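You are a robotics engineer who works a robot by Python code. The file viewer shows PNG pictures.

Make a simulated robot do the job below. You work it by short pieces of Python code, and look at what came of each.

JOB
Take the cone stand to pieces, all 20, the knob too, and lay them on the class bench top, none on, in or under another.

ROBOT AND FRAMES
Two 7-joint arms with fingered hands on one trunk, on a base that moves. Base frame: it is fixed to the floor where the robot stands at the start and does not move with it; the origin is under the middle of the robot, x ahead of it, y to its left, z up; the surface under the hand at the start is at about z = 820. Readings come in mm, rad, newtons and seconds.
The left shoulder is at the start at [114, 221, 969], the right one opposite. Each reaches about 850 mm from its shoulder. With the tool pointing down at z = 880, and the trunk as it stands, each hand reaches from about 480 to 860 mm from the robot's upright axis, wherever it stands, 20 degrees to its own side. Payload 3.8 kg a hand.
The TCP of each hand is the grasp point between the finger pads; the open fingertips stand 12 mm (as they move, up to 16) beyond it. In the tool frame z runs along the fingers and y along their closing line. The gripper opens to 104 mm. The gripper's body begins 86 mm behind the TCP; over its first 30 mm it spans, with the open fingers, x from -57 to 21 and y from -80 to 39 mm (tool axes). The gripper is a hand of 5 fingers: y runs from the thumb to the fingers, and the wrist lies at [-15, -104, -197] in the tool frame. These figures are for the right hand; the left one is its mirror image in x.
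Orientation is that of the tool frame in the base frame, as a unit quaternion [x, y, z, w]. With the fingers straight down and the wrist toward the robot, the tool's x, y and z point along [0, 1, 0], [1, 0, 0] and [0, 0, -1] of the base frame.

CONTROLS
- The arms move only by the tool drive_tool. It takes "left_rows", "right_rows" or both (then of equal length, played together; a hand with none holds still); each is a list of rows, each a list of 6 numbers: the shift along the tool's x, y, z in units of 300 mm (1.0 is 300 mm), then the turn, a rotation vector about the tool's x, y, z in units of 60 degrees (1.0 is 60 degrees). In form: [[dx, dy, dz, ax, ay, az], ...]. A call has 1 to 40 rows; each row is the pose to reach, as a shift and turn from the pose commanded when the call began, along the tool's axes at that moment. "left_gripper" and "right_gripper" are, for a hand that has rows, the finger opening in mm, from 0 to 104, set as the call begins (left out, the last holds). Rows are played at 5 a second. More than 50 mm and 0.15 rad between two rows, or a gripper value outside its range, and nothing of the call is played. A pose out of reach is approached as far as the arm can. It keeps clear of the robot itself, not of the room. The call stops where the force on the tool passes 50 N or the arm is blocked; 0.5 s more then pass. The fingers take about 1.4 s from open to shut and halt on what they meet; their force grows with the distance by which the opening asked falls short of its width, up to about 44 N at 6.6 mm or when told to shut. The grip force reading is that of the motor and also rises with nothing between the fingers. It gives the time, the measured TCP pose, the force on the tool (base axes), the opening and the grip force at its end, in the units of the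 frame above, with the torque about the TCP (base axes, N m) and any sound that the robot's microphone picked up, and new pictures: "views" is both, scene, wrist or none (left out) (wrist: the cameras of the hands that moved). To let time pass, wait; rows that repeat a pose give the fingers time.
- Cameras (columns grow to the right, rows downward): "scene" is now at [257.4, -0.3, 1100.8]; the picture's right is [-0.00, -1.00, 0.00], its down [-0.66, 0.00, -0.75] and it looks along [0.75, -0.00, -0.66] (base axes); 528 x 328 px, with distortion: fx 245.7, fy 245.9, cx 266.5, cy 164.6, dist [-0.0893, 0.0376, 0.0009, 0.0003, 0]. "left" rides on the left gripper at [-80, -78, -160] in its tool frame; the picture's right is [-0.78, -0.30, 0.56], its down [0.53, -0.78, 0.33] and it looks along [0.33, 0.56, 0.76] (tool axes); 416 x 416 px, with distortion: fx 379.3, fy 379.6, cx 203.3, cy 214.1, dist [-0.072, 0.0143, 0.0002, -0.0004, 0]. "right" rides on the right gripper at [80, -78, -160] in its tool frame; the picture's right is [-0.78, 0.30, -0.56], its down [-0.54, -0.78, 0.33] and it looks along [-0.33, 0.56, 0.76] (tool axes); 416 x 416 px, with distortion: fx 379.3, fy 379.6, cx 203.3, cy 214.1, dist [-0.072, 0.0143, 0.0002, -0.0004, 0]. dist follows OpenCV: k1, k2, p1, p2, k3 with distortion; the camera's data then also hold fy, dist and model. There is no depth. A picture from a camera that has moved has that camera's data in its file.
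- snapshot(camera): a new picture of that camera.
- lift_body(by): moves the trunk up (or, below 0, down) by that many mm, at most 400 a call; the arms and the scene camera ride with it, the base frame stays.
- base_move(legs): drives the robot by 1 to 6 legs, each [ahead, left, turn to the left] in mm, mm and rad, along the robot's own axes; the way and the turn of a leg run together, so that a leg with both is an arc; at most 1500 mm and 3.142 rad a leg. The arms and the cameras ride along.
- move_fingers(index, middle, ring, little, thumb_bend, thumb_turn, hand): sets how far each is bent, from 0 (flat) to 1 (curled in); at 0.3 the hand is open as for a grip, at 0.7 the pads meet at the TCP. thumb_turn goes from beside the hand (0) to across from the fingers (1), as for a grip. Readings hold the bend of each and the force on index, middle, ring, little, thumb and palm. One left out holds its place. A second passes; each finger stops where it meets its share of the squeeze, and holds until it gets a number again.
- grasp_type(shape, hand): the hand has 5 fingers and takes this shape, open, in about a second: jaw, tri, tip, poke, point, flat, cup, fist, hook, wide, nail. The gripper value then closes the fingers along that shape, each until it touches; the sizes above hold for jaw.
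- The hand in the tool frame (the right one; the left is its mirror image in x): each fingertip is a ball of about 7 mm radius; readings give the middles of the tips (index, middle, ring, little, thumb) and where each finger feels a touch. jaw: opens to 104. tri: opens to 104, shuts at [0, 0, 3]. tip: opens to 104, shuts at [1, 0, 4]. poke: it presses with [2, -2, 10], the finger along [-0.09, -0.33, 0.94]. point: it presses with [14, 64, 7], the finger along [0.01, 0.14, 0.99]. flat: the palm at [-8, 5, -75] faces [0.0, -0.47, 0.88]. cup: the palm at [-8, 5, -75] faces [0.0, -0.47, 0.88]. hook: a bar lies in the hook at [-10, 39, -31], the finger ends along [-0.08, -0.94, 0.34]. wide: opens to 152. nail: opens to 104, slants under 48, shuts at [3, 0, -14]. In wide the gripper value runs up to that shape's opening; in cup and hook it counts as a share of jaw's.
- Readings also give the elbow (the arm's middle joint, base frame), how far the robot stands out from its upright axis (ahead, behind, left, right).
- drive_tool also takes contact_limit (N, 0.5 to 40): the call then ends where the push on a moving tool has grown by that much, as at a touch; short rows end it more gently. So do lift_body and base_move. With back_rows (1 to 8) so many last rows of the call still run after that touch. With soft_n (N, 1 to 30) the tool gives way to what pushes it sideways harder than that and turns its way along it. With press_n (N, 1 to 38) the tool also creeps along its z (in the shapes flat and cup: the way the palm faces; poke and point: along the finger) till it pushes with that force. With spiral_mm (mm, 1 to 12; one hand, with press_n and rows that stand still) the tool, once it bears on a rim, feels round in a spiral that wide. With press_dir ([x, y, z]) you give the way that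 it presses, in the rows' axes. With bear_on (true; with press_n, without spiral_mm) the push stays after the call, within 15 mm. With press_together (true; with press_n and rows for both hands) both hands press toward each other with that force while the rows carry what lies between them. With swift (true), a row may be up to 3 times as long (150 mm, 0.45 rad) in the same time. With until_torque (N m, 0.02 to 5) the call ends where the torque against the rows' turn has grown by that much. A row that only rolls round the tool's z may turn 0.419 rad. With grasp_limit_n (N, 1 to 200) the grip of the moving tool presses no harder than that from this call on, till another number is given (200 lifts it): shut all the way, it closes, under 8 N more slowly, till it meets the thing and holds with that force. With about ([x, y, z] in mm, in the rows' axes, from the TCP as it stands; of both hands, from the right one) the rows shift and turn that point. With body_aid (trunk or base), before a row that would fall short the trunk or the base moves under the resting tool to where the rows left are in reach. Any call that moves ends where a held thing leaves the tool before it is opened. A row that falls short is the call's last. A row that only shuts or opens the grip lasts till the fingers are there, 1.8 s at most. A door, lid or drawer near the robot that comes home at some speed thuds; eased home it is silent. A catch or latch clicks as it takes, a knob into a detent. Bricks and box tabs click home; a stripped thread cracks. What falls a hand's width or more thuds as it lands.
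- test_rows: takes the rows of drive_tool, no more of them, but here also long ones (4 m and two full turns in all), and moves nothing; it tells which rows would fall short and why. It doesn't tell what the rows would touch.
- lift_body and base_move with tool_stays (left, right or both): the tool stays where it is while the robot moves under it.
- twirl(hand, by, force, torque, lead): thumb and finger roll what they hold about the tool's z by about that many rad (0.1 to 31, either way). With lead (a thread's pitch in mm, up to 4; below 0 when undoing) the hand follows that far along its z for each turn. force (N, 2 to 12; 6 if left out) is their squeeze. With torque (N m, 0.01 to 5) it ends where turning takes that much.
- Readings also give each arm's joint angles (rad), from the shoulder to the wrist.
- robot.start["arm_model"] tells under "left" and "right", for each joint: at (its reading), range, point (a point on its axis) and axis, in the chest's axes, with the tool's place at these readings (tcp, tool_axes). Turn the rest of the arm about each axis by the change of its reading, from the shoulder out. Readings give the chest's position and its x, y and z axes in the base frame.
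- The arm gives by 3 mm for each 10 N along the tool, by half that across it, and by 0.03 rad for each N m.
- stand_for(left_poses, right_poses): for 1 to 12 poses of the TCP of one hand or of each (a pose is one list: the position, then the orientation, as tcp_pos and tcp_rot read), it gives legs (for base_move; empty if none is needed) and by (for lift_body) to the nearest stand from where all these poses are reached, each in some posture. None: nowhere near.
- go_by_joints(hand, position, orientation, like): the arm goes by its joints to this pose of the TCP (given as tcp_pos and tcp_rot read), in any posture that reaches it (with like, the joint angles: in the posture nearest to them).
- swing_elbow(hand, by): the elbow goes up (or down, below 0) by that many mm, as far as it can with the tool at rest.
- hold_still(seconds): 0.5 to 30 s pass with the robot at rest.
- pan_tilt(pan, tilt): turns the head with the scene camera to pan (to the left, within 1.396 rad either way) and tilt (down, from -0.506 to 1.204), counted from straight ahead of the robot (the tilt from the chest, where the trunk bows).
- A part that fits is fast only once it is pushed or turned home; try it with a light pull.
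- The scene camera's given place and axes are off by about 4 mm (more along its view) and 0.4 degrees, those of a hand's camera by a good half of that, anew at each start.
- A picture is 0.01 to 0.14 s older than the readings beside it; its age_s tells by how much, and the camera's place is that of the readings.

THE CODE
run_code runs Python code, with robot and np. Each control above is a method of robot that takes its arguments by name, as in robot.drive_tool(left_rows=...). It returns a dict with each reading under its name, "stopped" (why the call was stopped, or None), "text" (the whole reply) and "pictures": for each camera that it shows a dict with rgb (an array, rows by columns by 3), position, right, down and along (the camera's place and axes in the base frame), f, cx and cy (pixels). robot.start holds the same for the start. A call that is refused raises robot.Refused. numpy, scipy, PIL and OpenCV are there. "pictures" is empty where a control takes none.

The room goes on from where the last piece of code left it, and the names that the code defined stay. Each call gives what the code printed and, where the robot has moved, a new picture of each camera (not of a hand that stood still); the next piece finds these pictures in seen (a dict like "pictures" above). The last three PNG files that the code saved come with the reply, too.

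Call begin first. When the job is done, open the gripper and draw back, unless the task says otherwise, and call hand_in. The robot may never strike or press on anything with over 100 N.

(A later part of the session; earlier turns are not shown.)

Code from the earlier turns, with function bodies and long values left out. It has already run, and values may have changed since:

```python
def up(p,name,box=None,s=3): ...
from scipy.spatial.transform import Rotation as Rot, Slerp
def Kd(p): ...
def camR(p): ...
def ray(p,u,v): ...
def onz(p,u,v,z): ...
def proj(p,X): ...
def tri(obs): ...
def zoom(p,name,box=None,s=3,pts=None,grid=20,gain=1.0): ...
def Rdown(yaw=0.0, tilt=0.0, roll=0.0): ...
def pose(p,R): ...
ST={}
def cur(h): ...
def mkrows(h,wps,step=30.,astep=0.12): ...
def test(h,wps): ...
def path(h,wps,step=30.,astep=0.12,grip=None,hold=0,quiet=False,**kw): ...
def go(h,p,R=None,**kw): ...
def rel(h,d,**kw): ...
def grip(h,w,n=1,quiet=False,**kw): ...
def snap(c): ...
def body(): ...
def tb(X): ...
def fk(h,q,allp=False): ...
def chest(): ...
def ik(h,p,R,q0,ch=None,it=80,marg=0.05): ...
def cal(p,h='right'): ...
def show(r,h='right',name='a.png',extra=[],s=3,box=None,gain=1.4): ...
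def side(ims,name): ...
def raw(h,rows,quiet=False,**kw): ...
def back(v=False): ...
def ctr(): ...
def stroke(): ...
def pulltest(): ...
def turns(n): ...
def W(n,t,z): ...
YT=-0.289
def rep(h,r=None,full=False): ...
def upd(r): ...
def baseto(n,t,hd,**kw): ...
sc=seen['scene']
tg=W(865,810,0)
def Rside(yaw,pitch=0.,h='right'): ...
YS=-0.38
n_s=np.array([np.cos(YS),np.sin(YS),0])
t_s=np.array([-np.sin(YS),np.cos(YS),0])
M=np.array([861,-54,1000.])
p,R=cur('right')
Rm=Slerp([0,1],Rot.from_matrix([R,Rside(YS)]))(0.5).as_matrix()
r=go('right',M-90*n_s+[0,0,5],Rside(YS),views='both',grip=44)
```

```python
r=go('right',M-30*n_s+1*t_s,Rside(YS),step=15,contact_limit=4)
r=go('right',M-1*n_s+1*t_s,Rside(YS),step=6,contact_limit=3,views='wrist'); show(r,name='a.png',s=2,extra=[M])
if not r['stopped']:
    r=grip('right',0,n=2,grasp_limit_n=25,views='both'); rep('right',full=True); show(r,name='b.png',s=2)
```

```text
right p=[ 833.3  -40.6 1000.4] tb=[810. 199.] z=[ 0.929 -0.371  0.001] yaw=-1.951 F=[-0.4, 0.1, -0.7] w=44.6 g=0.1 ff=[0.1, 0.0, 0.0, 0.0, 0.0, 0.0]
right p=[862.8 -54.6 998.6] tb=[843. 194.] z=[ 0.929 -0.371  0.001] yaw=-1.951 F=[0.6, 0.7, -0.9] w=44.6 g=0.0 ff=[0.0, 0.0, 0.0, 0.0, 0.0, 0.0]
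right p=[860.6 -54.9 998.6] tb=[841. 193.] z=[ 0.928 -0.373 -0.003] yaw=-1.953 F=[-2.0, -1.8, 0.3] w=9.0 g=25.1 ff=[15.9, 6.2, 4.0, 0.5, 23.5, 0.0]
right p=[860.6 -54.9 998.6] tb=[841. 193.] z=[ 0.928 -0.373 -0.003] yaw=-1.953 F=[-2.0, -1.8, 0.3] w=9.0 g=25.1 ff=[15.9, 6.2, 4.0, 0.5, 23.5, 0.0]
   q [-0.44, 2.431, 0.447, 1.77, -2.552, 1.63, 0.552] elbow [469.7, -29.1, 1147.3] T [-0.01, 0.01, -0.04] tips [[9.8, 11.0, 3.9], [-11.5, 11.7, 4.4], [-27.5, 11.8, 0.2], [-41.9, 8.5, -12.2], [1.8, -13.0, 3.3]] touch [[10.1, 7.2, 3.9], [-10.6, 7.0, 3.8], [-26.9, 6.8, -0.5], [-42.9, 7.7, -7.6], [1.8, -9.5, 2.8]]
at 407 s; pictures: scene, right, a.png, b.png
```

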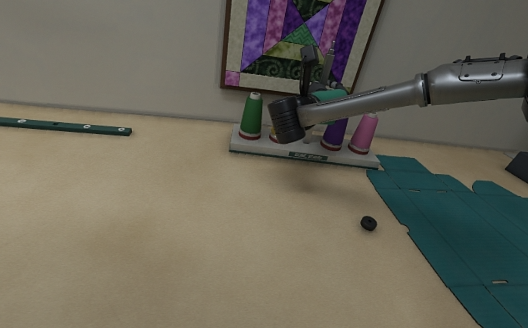

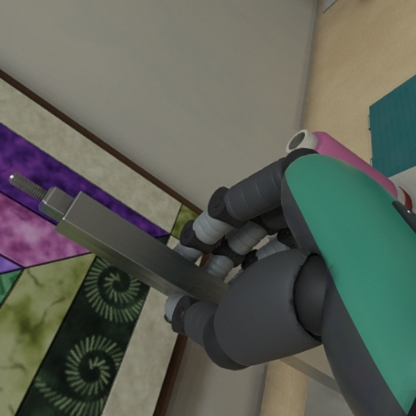

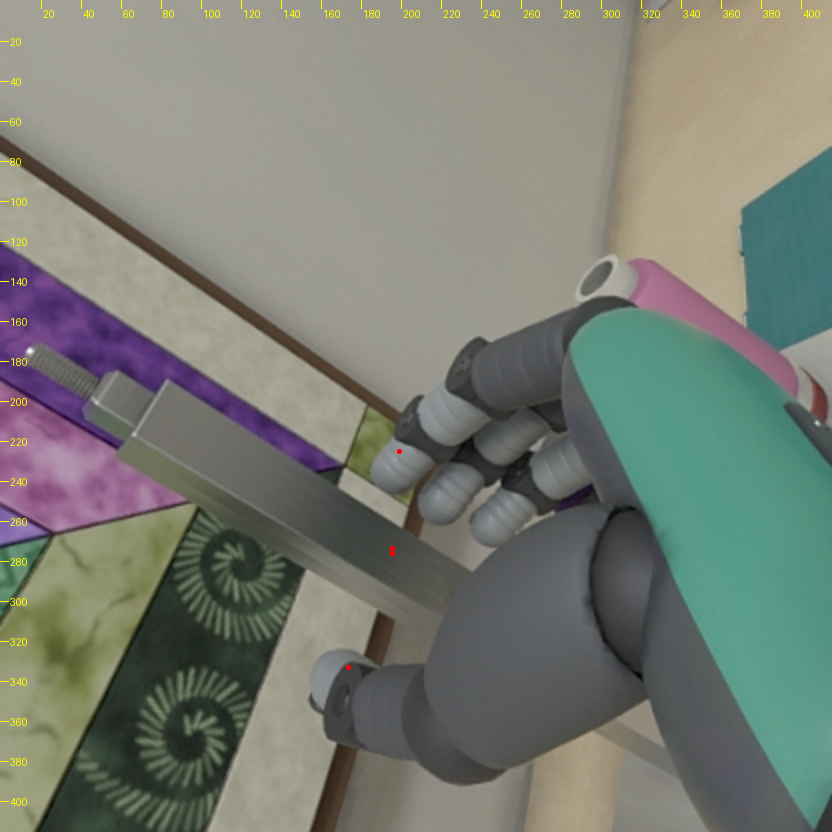

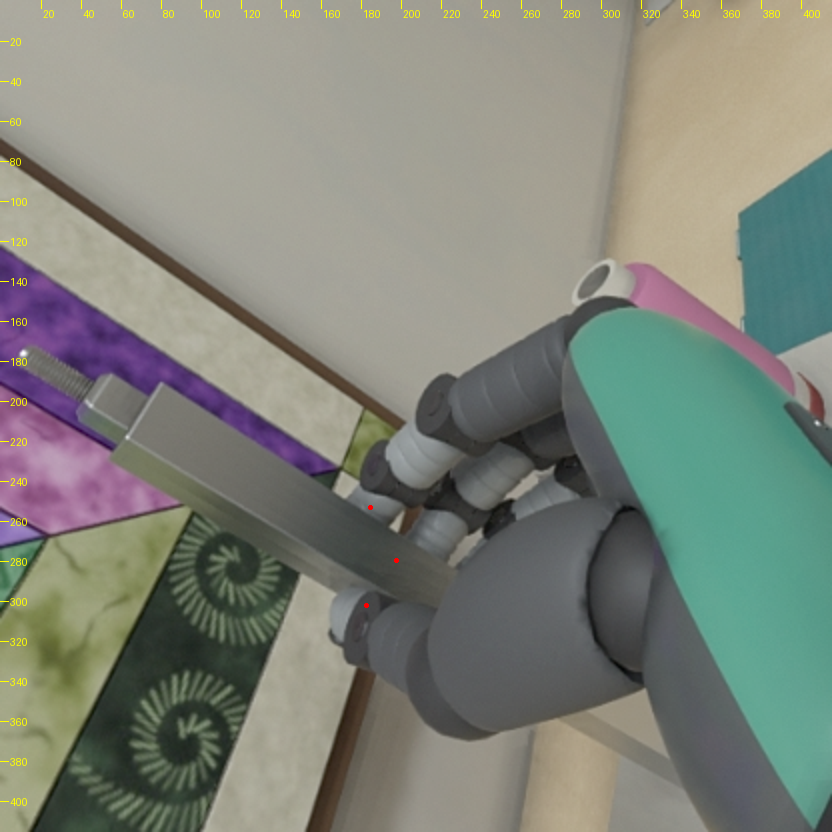

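```python
r=upd(robot.hold_still(seconds=0.6)); print(ST['right_mean force'])
f=np.array(ST['right_mean force']); 
r=rel('right',[0.3*f[0],0.3*f[1],0],hold=3); print(ST['right_mean force'])
r=rel('right',[0,0,6],step=1.5,contact_limit=8,hold=2,views='both'); print(ST.get('right_mean force'))
show(r,s=2)
```

```text
[-2.56, -2.42, -0.24]
right p=[ 861.3  -55.  1001.5] tb=[841. 193.] z=[ 0.928 -0.373 -0.003] yaw=-1.953 F=[0.1, -2.2, 0.3] w=8.5 g=25.5 ff=[13.7, 6.6, 4.0, 0.8, 22.6, 0.0]
[-0.01, -1.49, -0.02]
right p=[ 860.9  -53.9 1005.9] tb=[841. 194.] z=[ 0.929 -0.371 -0.003] yaw=-1.951 F=[-0.8, -0.5, -1.6] w=8.4 g=25.1 ff=[13.4, 6.4, 5.0, 0.6, 23.9, 0.0] | heard: pop
[-0.59, -0.51, -1.76]
at 411 s; pictures: scene, right, a.png
```

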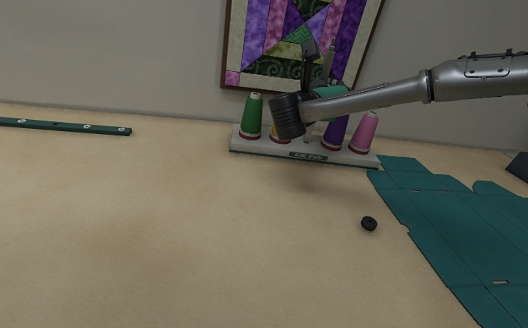

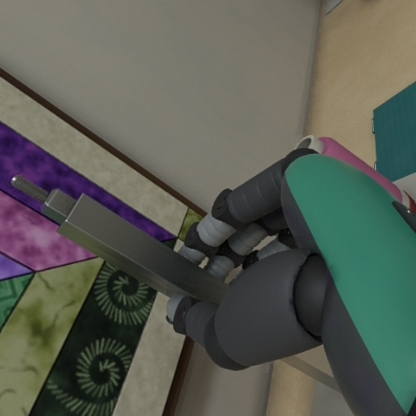

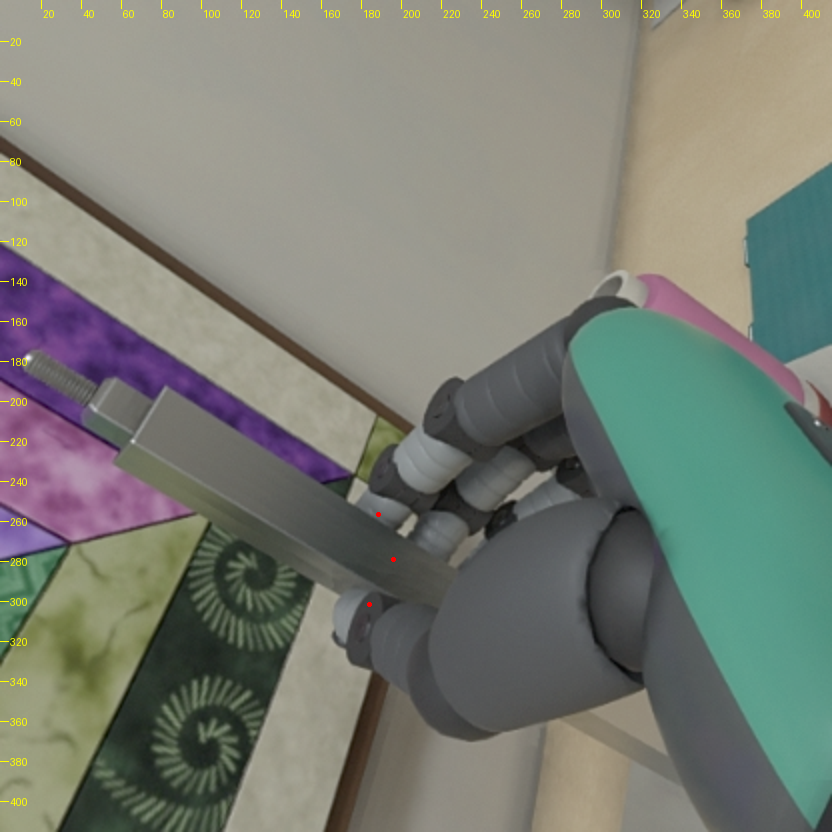

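```python
r=rel('right',[0,0,24],step=3,contact_limit=6,hold=2); print(ST.get('right_mean force'))
if not r['stopped']:
    r=rel('right',[0,0,50],step=10,contact_limit=6,views='both'); 
    zoom(r['pictures']['scene'],'a.png',box=(215,10,395,190),s=5,gain=1.4); rep('right',full=True)
    for yw in (YT,YT-0.3,YT+0.3):
        print(test('right',[(W(720,230,1100),None),(W(720,260,1080),Rdown(yw)),(W(800,260,830),None)])['text'].split('\n')[0])
```

```text
right p=[ 860.3  -54.4 1031.2] tb=[840. 193.] z=[ 0.929 -0.371 -0.002] yaw=-1.951 F=[-0.1, 0.9, -0.5] w=7.2 g=25.4 ff=[14.9, 6.1, 2.1, 0.0, 23.1, 0.0]
[-0.08, -0.08, -1.38]
right p=[ 860.9  -56.2 1081.1] tb=[841. 191.] z=[ 0.928 -0.372 -0.001] yaw=-1.952 F=[-0.2, -0.9, -1.4] w=7.5 g=25.1 ff=[15.1, 6.8, 2.1, 0.0, 23.6, 0.1]
right p=[ 860.9  -56.2 1081.1] tb=[841. 191.] z=[ 0.928 -0.372 -0.001] yaw=-1.952 F=[-0.2, -0.9, -1.4] w=7.5 g=25.1 ff=[15.1, 6.8, 2.1, 0.0, 23.6, 0.1]
   q [-0.274, 2.417, 0.476, 1.749, -2.491, 1.588, 0.37] elbow [440.0, -29.9, 1170.5] T [-0.01, 0.02, -0.01] tips [[1.2, 11.6, 4.5], [-11.3, 11.3, 4.3], [-27.6, 9.3, -0.5], [-41.6, 6.0, -12.2], [-1.7, -12.6, 1.4]] touch [[1.6, 7.6, 4.0], [-11.1, 6.6, 3.7], [-26.8, 4.7, 0.4], None, [-1.9, -8.5, 2.7]]
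every row is in reach
every row is in reach
every row is in reach
at 416 s; pictures: scene, right, a.png
```

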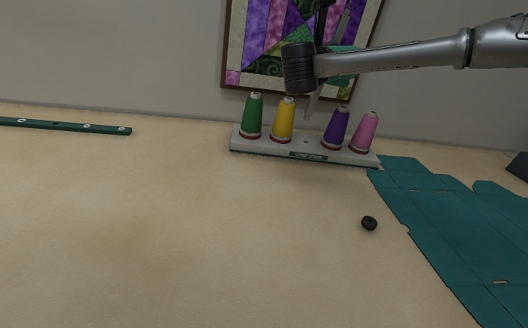

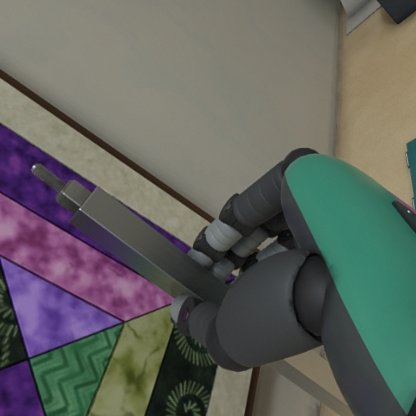

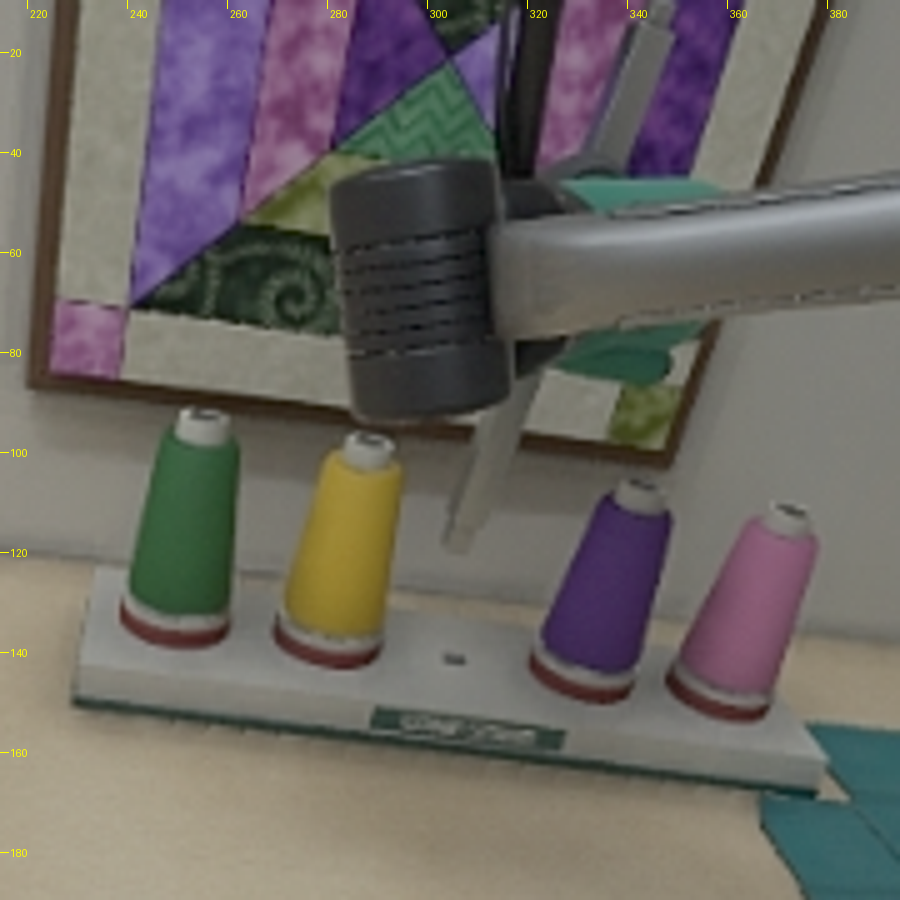

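```python
r=go('right',W(700,220,1090),None,step=25); rep('right',full=True)
r=go('right',W(690,250,1050),Rdown(YT),astep=0.11,views='both'); rep('right',full=True)
show(r,s=2)
```

```text
right p=[ 734.4   13.3 1089.8] tb=[700. 222.] z=[ 0.929 -0.371 -0.002] yaw=-1.951 F=[-0.7, 0.5, -2.0] w=7.5 g=24.8 ff=[16.2, 6.3, 2.0, 0.1, 24.2, 0.1]
right p=[ 734.4   13.3 1089.8] tb=[700. 222.] z=[ 0.929 -0.371 -0.002] yaw=-1.951 F=[-0.7, 0.5, -2.0] w=7.5 g=24.8 ff=[16.2, 6.3, 2.0, 0.1, 24.2, 0.1]
   q [-0.026, 2.342, 0.508, 2.25, -2.374, 1.936, 0.436] elbow [386.6, -49.8, 1190.5] T [-0.01, -0.02, 0.03] tips [[1.2, 11.6, 4.5], [-11.3, 11.3, 4.3], [-27.6, 9.3, -0.5], [-41.6, 6.0, -12.2], [-1.7, -12.6, 1.4]] touch [[4.1, 7.8, 3.6], [-10.6, 7.1, 4.3], [-27.5, 5.2, -0.6], None, [-2.5, -9.1, 3.0]]
right p=[ 731.    43.5 1050.8] tb=[688. 250.] z=[-0.002 -0.004 -1.   ] yaw=-0.291 F=[-0.7, -0.8, -1.6] w=7.4 g=25.6 ff=[13.1, 5.9, 2.7, 0.0, 21.4, 0.1]
right p=[ 731.    43.5 1050.8] tb=[688. 250.] z=[-0.002 -0.004 -1.   ] yaw=-0.291 F=[-0.7, -0.8, -1.6] w=7.4 g=25.6 ff=[13.1, 5.9, 2.7, 0.0, 21.4, 0.1]
   q [0.269, 2.264, 0.417, 1.785, -1.29, 1.227, -2.311] elbow [330.7, -71.1, 1191.6] T [0.04, -0.01, -0.03] tips [[8.5, 12.4, 5.1], [-11.4, 11.6, 4.0], [-28.5, 10.2, 0.7], [-41.6, 6.0, -12.2], [2.8, -12.9, 2.8]] touch [[8.6, 8.7, 4.1], [-12.0, 7.4, 4.0], [-27.9, 5.9, 0.4], None, [2.0, -8.5, 2.6]]
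at 422 s; pictures: scene, right, a.png
```

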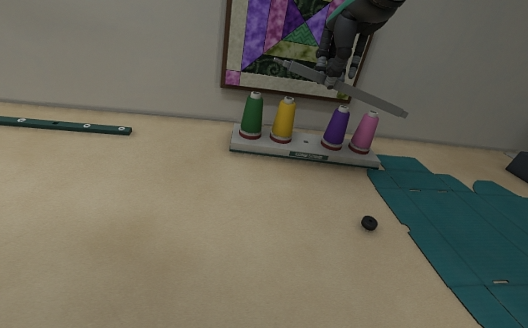

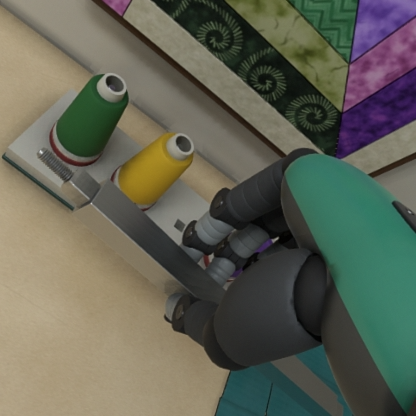

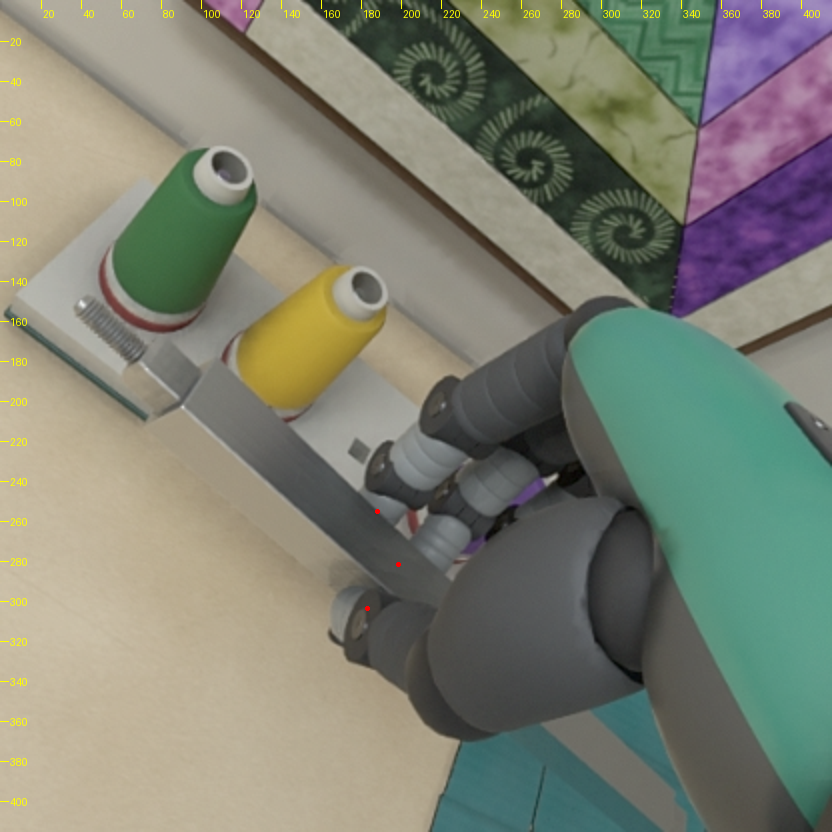

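```python
r=baseto(55,920,0.055); rep('right',r)
tg=W(790,870,0)
r=path('right',[(tg+[0,0,960],Rdown(YT)),(tg+[0,0,885],None)],step=25,views='scene'); rep('right',full=True)
zoom(r['pictures']['scene'],'a.png',box=(170,60,430,200),s=4.5,gain=1.3)
r=rel('right',[0,0,-62],step=3,contact_limit=4,views='both')
zoom(r['pictures']['scene'],'b.png',box=(170,60,430,200),s=4.5,gain=1.3)
```

```text
base [ 64. 910.] 0.044 None
right p=[ 885.6  531.  1050.1] tb=[698. 761.] z=[-0.002 -0.001 -1.   ] yaw=-0.301 F=[-0.1, -0.1, -1.5] w=7.5 g=25.0 ff=[13.3, 5.5, 3.5, 0.1, 22.2, 0.1]
right p=[1005.5  607.6  884.7] tb=[791. 869.] z=[ 0.004 -0.005 -1.   ] yaw=-0.289 F=[-1.0, 0.3, -1.8] w=7.9 g=25.0 ff=[14.6, 5.2, 0.7, 0.1, 20.2, 0.0]
right p=[1005.5  607.6  884.7] tb=[791. 869.] z=[ 0.004 -0.005 -1.   ] yaw=-0.289 F=[-1.0, 0.3, -1.8] w=7.9 g=25.0 ff=[14.6, 5.2, 0.7, 0.1, 20.2, 0.0]
   q [-0.469, 2.398, 0.747, 1.609, -1.635, 0.997, -1.991] elbow [621.5, 458.2, 1144.2] T [0.08, -0.05, 0.01] tips [[2.8, 10.6, 4.1], [-11.1, 10.2, 4.6], [-27.7, 8.8, -0.1], [-41.6, 6.0, -12.2], [-2.7, -13.9, 2.7]] touch [[3.1, 6.5, 3.2], [-11.3, 6.8, 3.3], [-26.6, 4.3, 1.0], None, [-2.1, -9.7, 2.9]]
right p=[1004.9  608.6  833.4] tb=[790. 870.] z=[ 0.004 -0.005 -1.   ] yaw=-0.291 F=[-0.5, -0.5, -0.3] w=7.1 g=25.1 ff=[15.2, 4.6, 3.6, 0.1, 23.2, 0.0] STOPPED: stopped in row 19 (right hand): the force on the tool changed by as much as was asked; the commanded pose now
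at 433 s; pictures: scene, right, left, a.png, b.png
```

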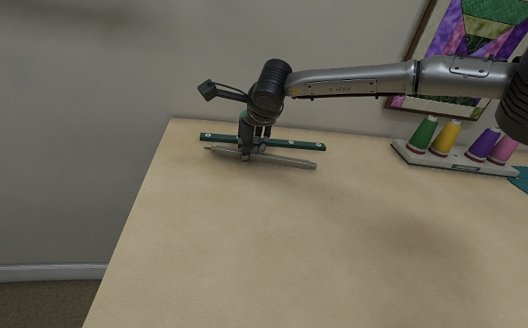

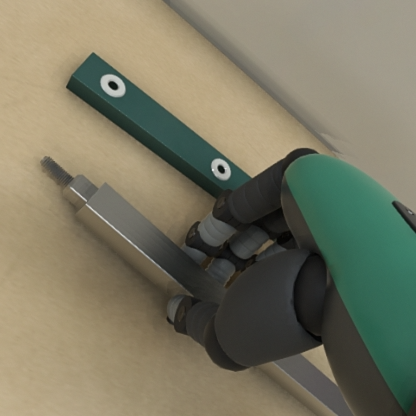

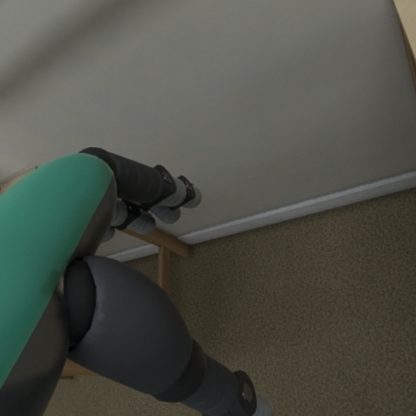

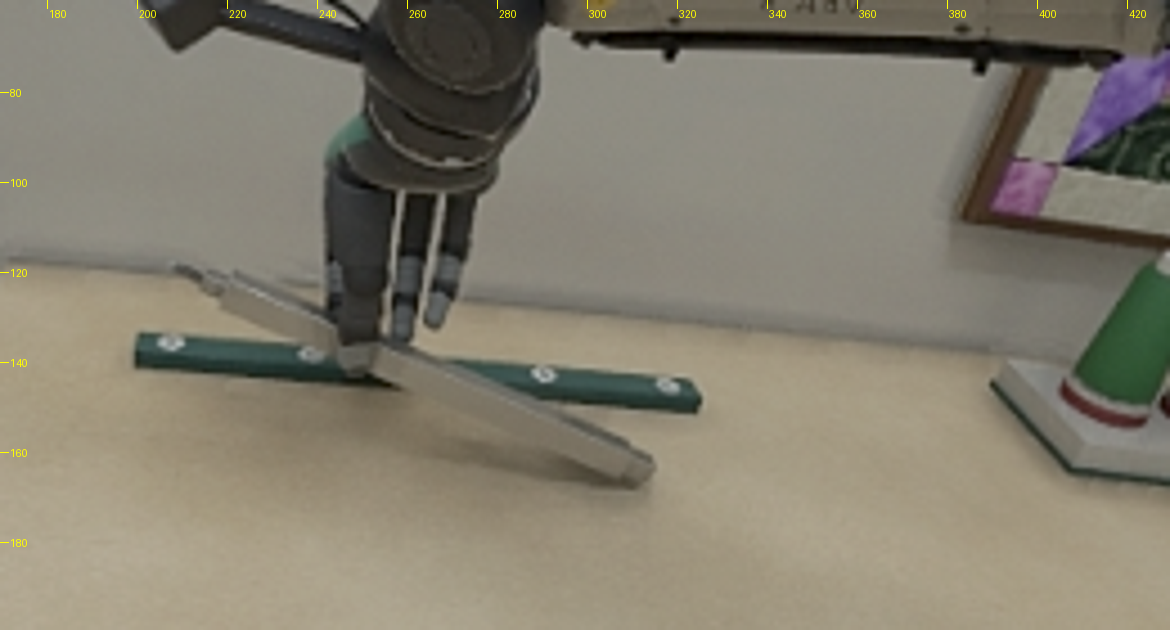

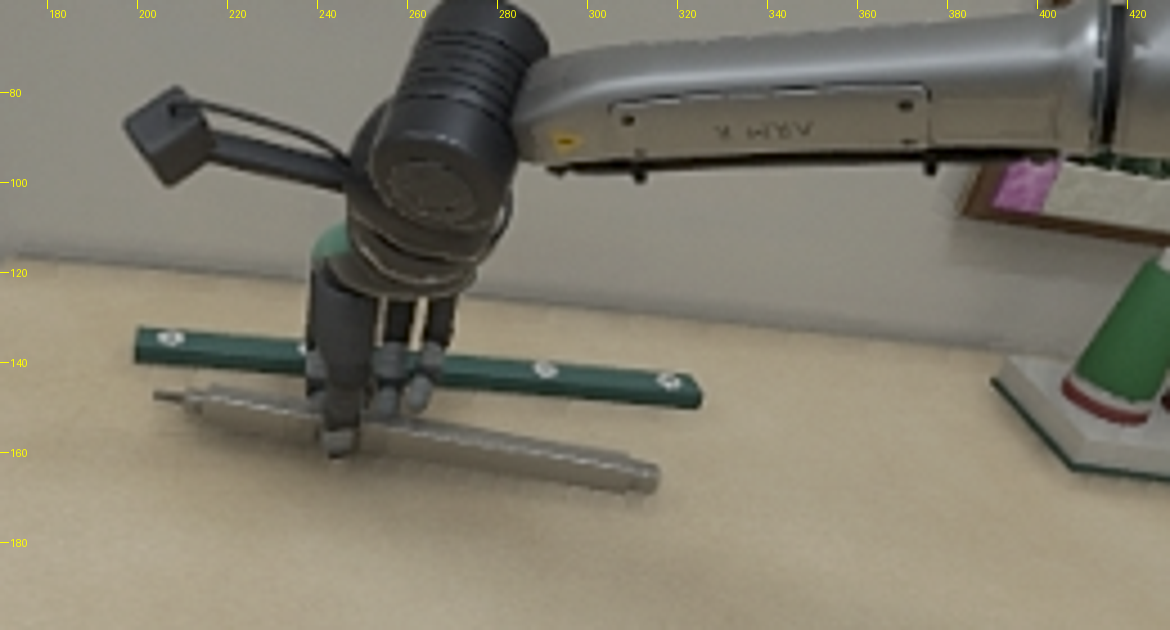

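```python
r=rel('right',[0,0,-2],step=1,contact_limit=3)
grip('right',0,n=3,grasp_limit_n=1)
grip('right',20,n=2); grip('right',40)
r=rel('right',[0,0,50],step=12,views='wrist'); zoom(r['pictures']['right'],'a.png',s=2)
r=go('right',W(660,800,1050),Rdown(YT))
r=baseto(58,440,0.055); body()
G=M+150*t_s; G[2]=956
r=go('right',G+[0,0,70]-30*n_s,Rdown(YS),grip=75,views='both'); rep('right',full=True)
Ca=r['pictures']['right']; show(r,name='b.png',extra=[G,G-80*t_s])
```

```text
right p=[1005.   608.7  833.2] tb=[790. 870.] z=[ 0.004 -0.005 -1.   ] yaw=-0.291 F=[-1.0, -0.8, 1.3] w=7.1 g=24.6 ff=[17.1, 4.5, 3.5, 0.1, 23.7, 0.0]
right p=[1005.3  608.7  833.3] tb=[790. 870.] z=[ 0.006 -0.001 -1.   ] yaw=-0.291 F=[0.5, -0.6, 4.0] w=9.9 g=1.5 ff=[7.0, 0.2, 0.0, 0.0, 3.4, 0.1]
right p=[1005.5  609.4  832.7] tb=[790. 871.] z=[ 0.006 -0.001 -1.   ] yaw=-0.289 F=[-1.6, 0.4, 2.9] w=22.6 g=1.3 ff=[0.0, 0.1, 0.0, 0.0, 2.7, 0.1]
right p=[1005.9  609.1  832.3] tb=[791. 871.] z=[ 0.006 -0.001 -1.   ] yaw=-0.291 F=[0.9, -0.4, 1.8] w=42.4 g=1.1 ff=[0.4, 0.4, 0.0, 0.0, 1.1, 0.0]
right p=[1005.5  609.2  840.5] tb=[790. 871.] z=[ 0.004 -0.002 -1.   ] yaw=-0.291 F=[0.0, -1.0, -0.4] w=41.5 g=0.0 ff=[0.1, 0.1, 0.1, 0.0, 0.0, 0.0] STOPPED: stopped in row 3 (right hand): the held thing left the tool; the commanded pose is now the measured one
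right p=[ 860.1  578.9 1048. ] tb=[660. 800.] z=[ 0.006 -0.001 -1.   ] yaw=-0.291 F=[-0.2, 0.0, -0.7] w=41.5 g=0.1 ff=[0.1, 0.0, 0.0, 0.0, 0.1, 0.0]
base [ 59. 435.] 0.062 None
{'robot x, y, heading': [180.1, 399.9, 0.062], 'stands out': [585.0, 392.0, 488.0, 539.0], 'chest position': [246.3, 406.6, 1009.2], 'trunk travel left (down, up)': [-96.0, 360.0], 'head pan, tilt': [-0.499, 0.302]} [0.9417, 0.0571, -0.3317]
right p=[ 890.2   96.8 1025.3] tb=[826. 346.] z=[ 0.001 -0.002 -1.   ] yaw=-0.377 F=[0.3, 0.2, 0.4] w=72.9 g=0.1 ff=[0.1, 0.0, 0.0, 0.1, 0.1, 0.0]
right p=[ 890.2   96.8 1025.3] tb=[826. 346.] z=[ 0.001 -0.002 -1.   ] yaw=-0.377 F=[0.3, 0.2, 0.4] w=72.9 g=0.1 ff=[0.1, 0.0, 0.0, 0.1, 0.1, 0.0]
   q [-0.347, 2.464, 0.775, 1.21, -1.365, 1.204, -2.349] elbow [475.4, 30.8, 1169.0] T [-0.03, -0.02, -0.04] tips [[6.0, 43.6, 3.7], [-12.1, 44.0, 3.8], [-27.8, 45.2, 0.1], [-41.9, 42.0, -12.3], [0.4, -44.8, 2.9]] touch None
at 446 s; pictures: scene, right, left, a.png, b.png
```

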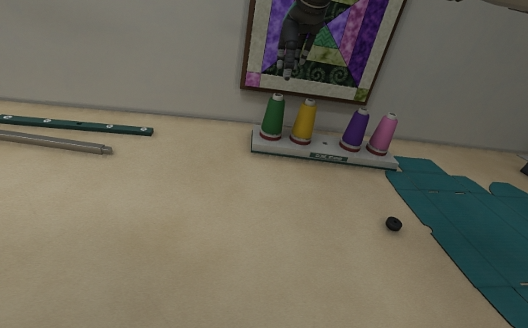

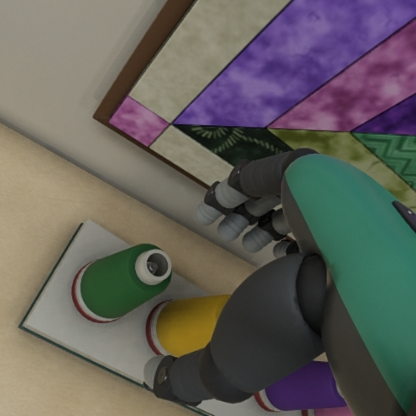

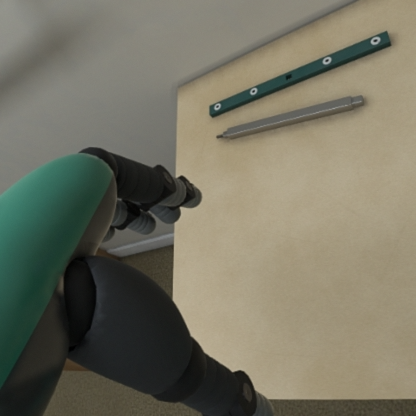

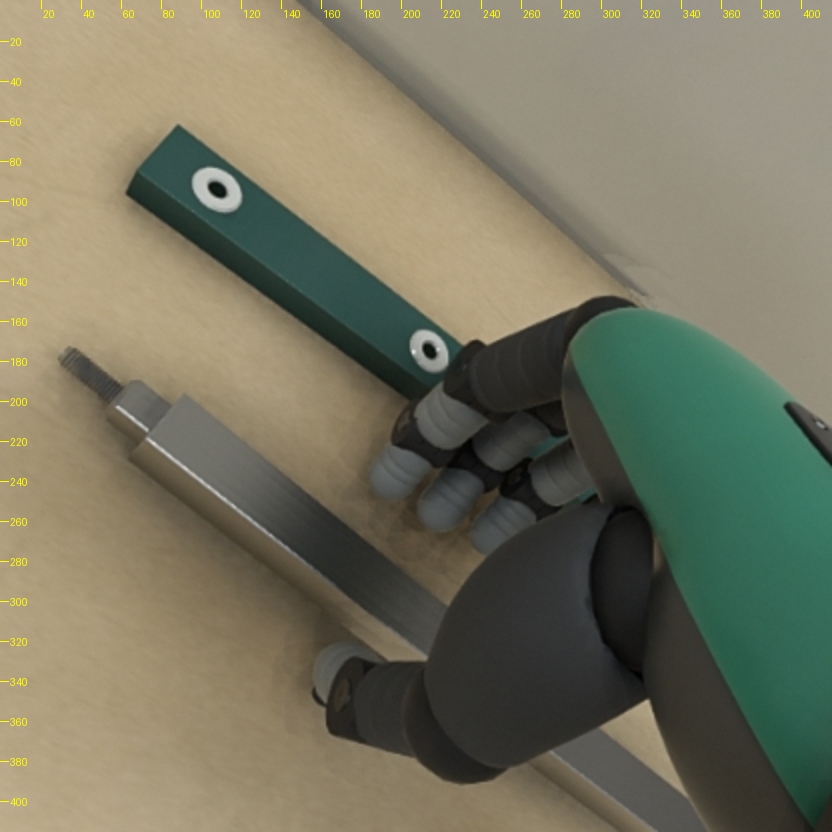

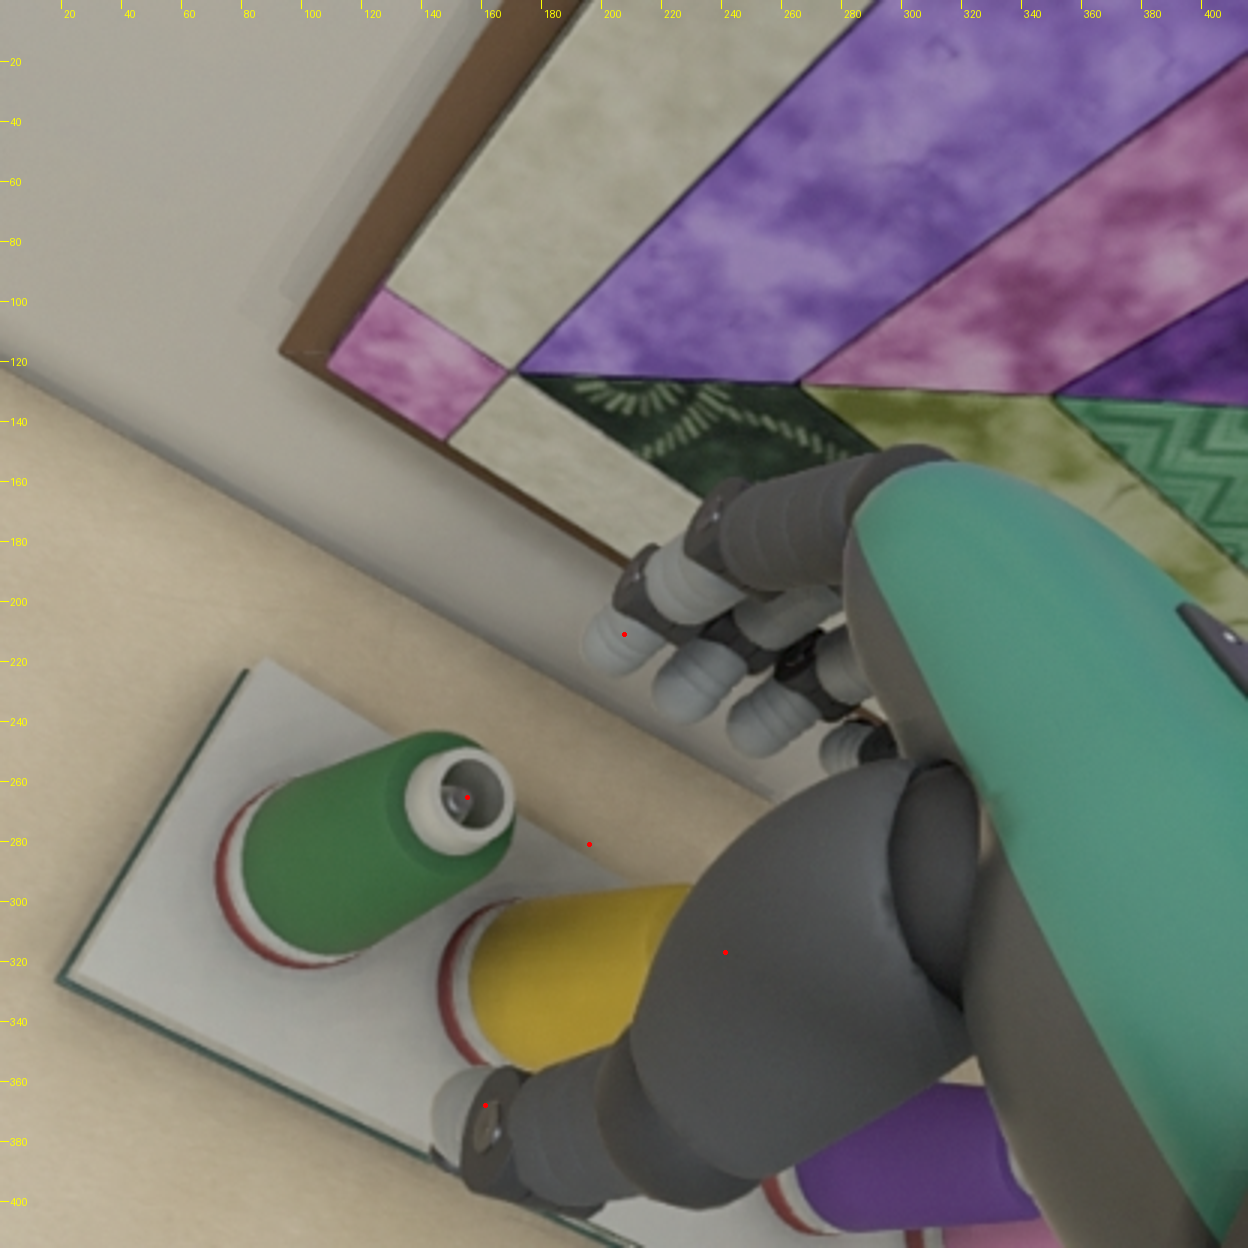

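```python
r=upd(robot.grasp_type(shape='tri',hand='right')); 
r=grip('right',70); rep('right',full=True)
Gt=onz(cal(Ca),158,264.5,955.5); print(Gt,G)
print('base corners',onz(cal(Ca),89,219,842),onz(cal(Ca),26,324,842),onz(cal(Ca),18.5,326.5,820))
r=go('right',[Gt[0],Gt[1],985],Rdown(YS),step=15,views='both')
Cb=r['pictures']['right']; show(r,extra=[Gt])
```

```text
right p=[ 890.4   96.8 1025. ] tb=[826. 347.] z=[ 0.003 -0.001 -1.   ] yaw=-0.377 F=[-0.4, 0.0, -0.1] w=69.7 g=0.0 ff=[0.1, 0.0, 0.1, 0.0, 0.0, 0.1]
right p=[ 890.4   96.8 1025. ] tb=[826. 347.] z=[ 0.003 -0.001 -1.   ] yaw=-0.377 F=[-0.4, 0.0, -0.1] w=69.7 g=0.0 ff=[0.1, 0.0, 0.1, 0.0, 0.0, 0.1]
   q [-0.346, 2.463, 0.773, 1.213, -1.367, 1.203, -2.347] elbow [475.4, 30.8, 1169.0] T [0.0, 0.01, 0.0] tips [[9.1, 41.4, 3.6], [-9.5, 41.8, 4.4], [-24.9, -6.5, -56.0], [-37.5, -8.1, -62.2], [0.3, -42.8, 3.0]] touch None
[917.723  83.093 955.5  ] [916.638  85.3   956.   ]
base corners [987.654 102.178 842.   ] [884.945 144.47  842.   ] [884.937 146.722 820.   ]
right p=[916.1  83.5 983.8] tb=[854. 341.] z=[-0.007 -0.    -1.   ] yaw=-0.384 F=[0.0, -0.3, 0.3] w=69.2 g=0.2 ff=[0.1, 0.1, 0.1, 0.1, 0.0, 0.1]
at 450 s; pictures: scene, right, a.png
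```

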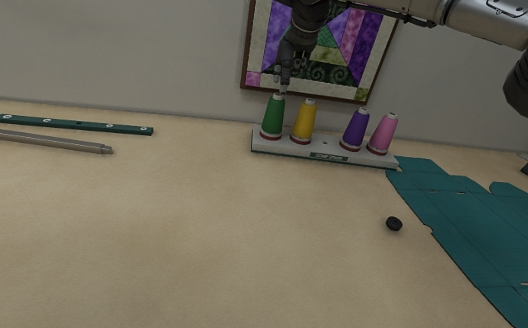

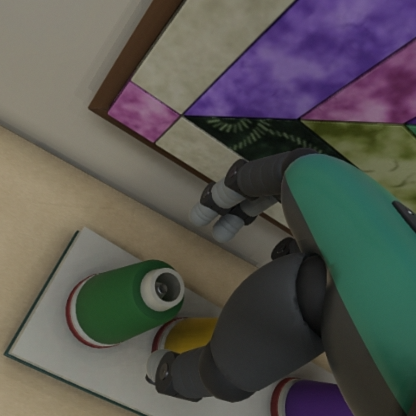

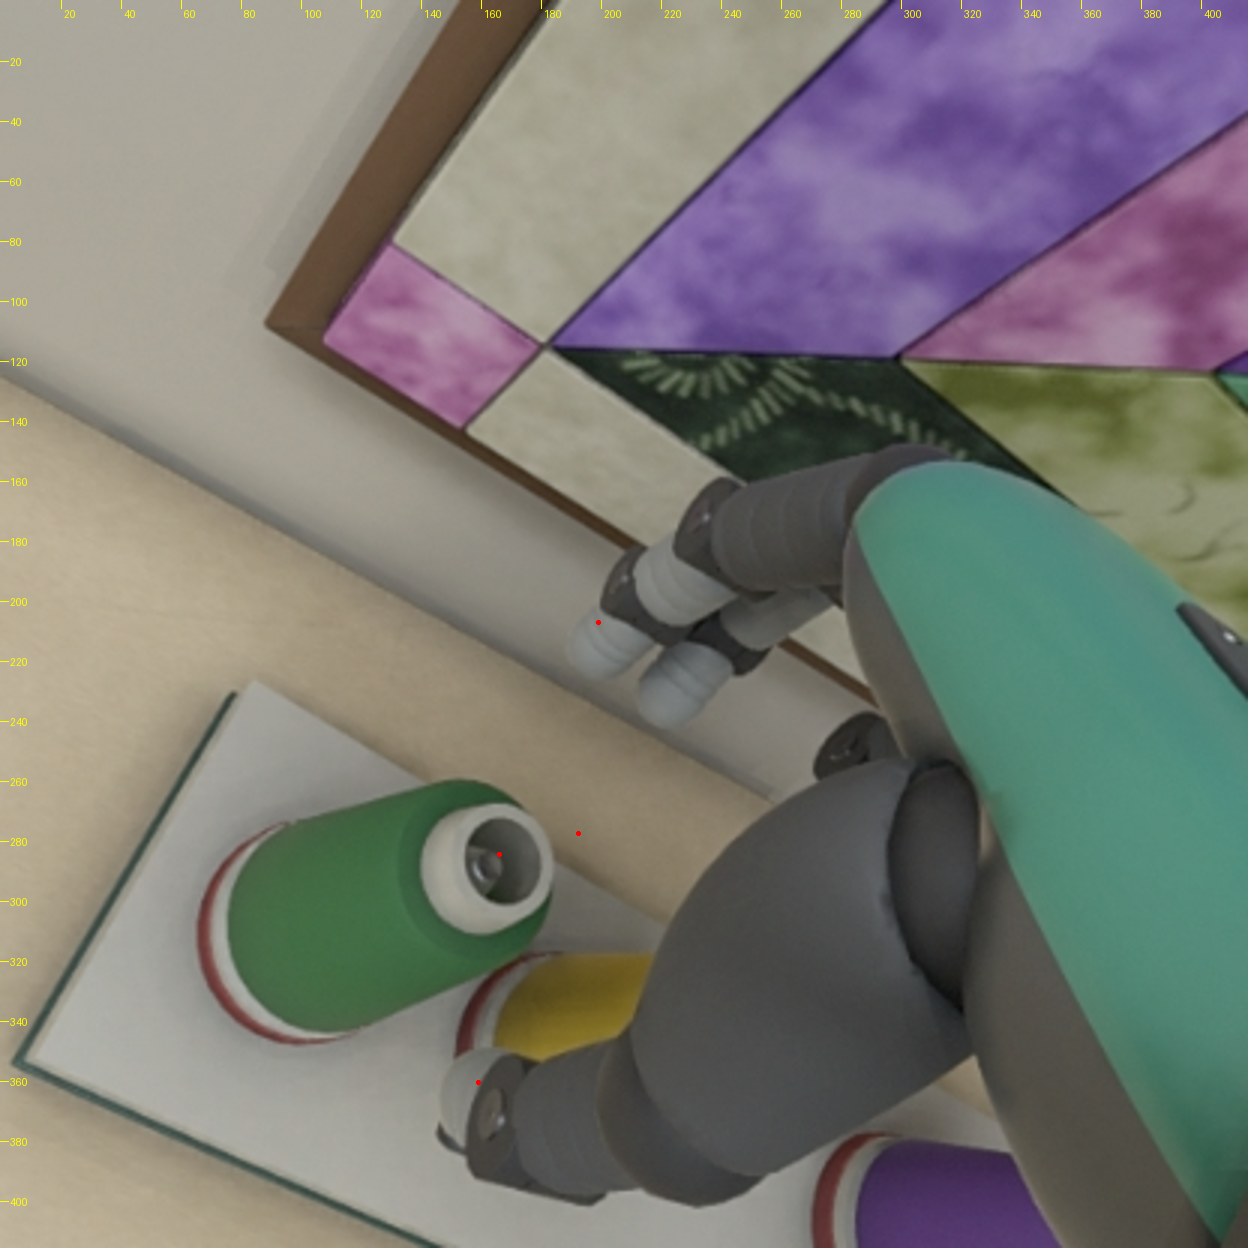

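```python
class Halt(Exception): pass
def ok(r):
    if r.get('stopped'): raise Halt(r['stopped'])
    return r
g2=onz(cal(Cb),167.5,287,955.5); print(g2)
Gt=(Gt+2*g2)/3
r=ok(go('right',[Gt[0],Gt[1],929],Rdown(YS),step=8,contact_limit=4))
r=grip('right',0,n=2,grasp_limit_n=12,views='wrist'); rep('right',full=True); show(r,s=2)
r=ok(rel('right',[0,0,15],step=3,contact_limit=6,hold=2,views='both')); print(ST.get('right_mean force'))
zoom(r['pictures']['scene'],'b.png',box=(240,60,400,180),s=6,gain=1.4)
```

```text
[916.377  82.101 955.5  ]
right p=[915.5  81.9 929.1] tb=[854. 339.] z=[ 0.006  0.006 -1.   ] yaw=-0.384 F=[-0.1, -0.5, -0.6] w=69.2 g=0.1 ff=[0.1, 0.0, 0.1, 0.0, 0.1, 0.2]
right p=[916.   81.7 928.6] tb=[855. 339.] z=[ 0.007  0.004 -1.   ] yaw=-0.384 F=[-0.2, -0.9, -1.2] w=35.1 g=8.2 ff=[4.1, 4.1, 0.0, 0.0, 7.4, 0.0]
right p=[916.   81.7 928.6] tb=[855. 339.] z=[ 0.007  0.004 -1.   ] yaw=-0.384 F=[-0.2, -0.9, -1.2] w=35.1 g=8.2 ff=[4.1, 4.1, 0.0, 0.0, 7.4, 0.0]
   q [-0.487, 2.424, 0.721, 1.251, -1.445, 1.019, -2.267] elbow [494.4, 23.4, 1137.1] T [0.01, 0.02, -0.02] tips [[8.0, 24.8, 3.8], [-10.0, 21.8, 3.7], [-25.0, -7.4, -61.7], [-35.8, -7.5, -67.7], [-0.4, -27.0, 2.8]] touch [[7.8, 19.8, 5.4], [-6.4, 17.5, 5.4], None, None, [0.8, -21.5, 3.0]]
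right p=[915.4  82.2 946.1] tb=[854. 340.] z=[ 0.003  0.007 -1.   ] yaw=-0.383 F=[-0.3, 0.6, -0.2] w=35.1 g=11.6 ff=[5.5, 5.4, 0.0, 0.0, 10.8, 0.0]
[0.16, -0.34, -0.76]
at 456 s; pictures: scene, right, a.png, b.png
```

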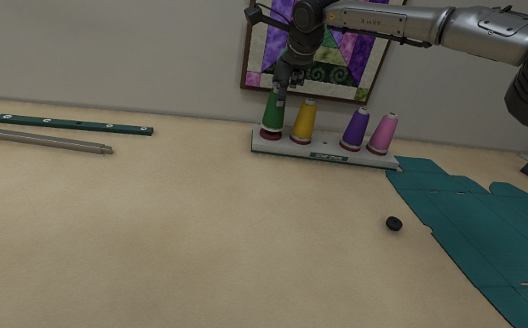

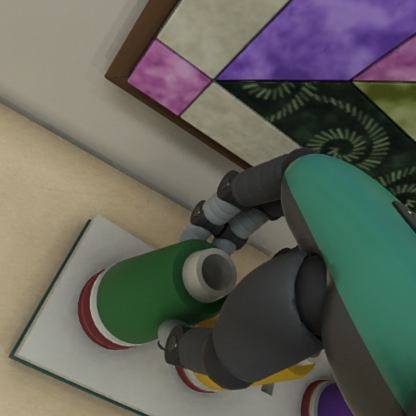

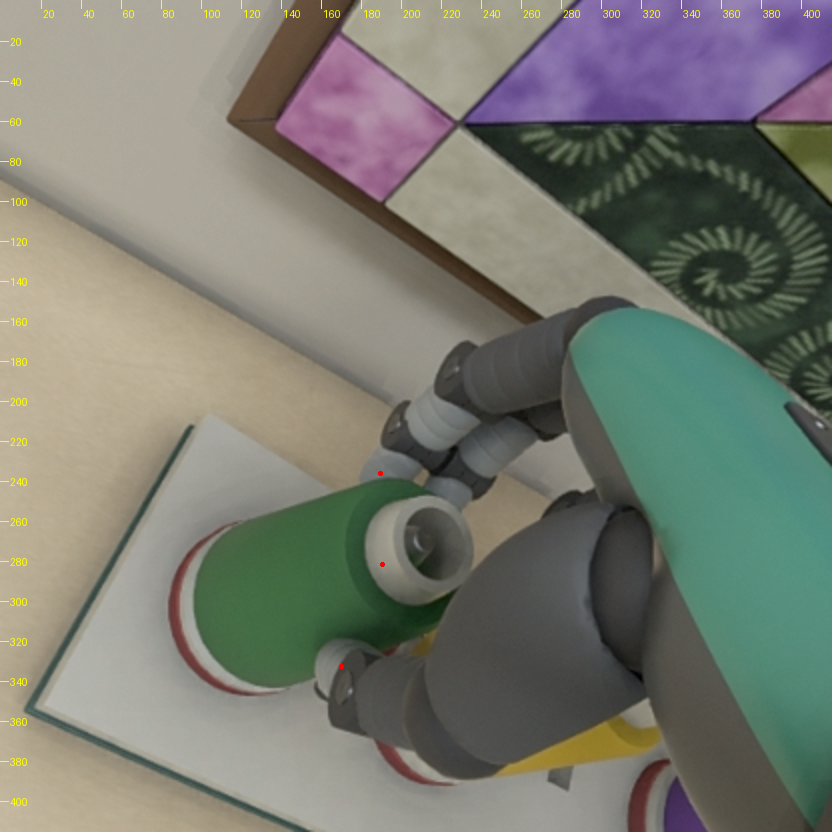

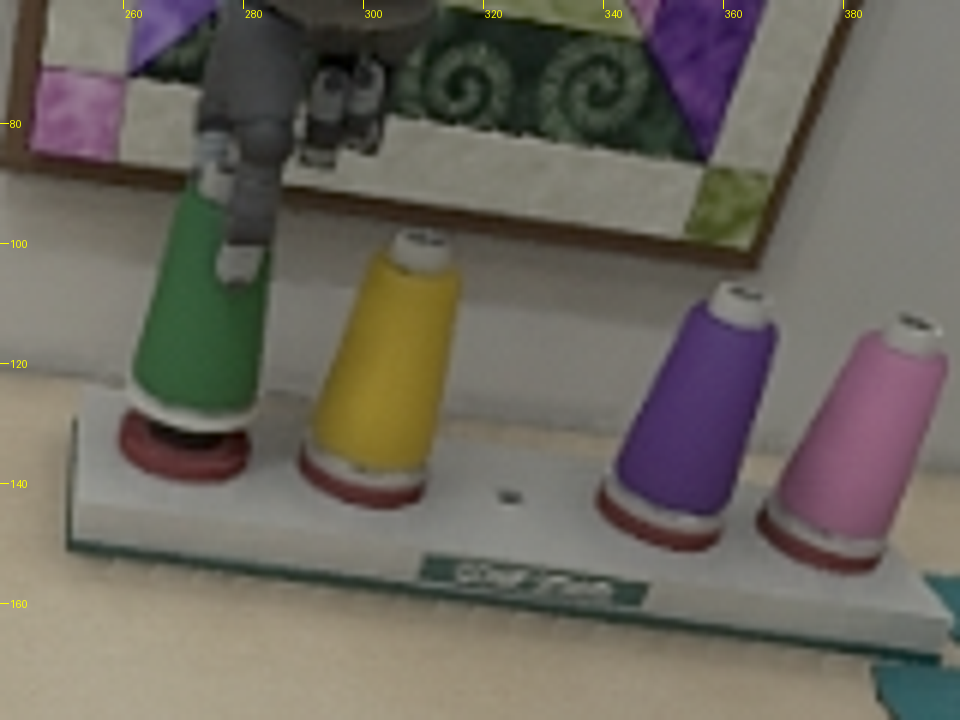

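```python
r=ok(rel('right',[0,0,100],step=8,contact_limit=5,views='both'))
zoom(r['pictures']['scene'],'a.png',box=(240,40,400,180),s=6,gain=1.4)
r=ok(go('right',W(700,340,1045),Rdown(YT),step=25,views='both'))
Cc=r['pictures']['right']; zoom(Cc,'b.png',s=3,gain=1.4)
```

```text
right p=[ 915.2   81.  1045.9] tb=[854. 338.] z=[ 0.003  0.007 -1.   ] yaw=-0.384 F=[-0.3, -0.7, -0.5] w=35.4 g=12.0 ff=[6.1, 5.0, 0.1, 0.0, 10.9, 0.1]
right p=[ 771.6  125.3 1044. ] tb=[704. 340.] z=[ 0.004 -0.009 -1.   ] yaw=-0.287 F=[1.0, 0.2, -0.4] w=34.9 g=11.9 ff=[5.6, 5.6, 0.0, 0.0, 10.9, 0.0]
at 463 s; pictures: scene, right, a.png, b.png
```

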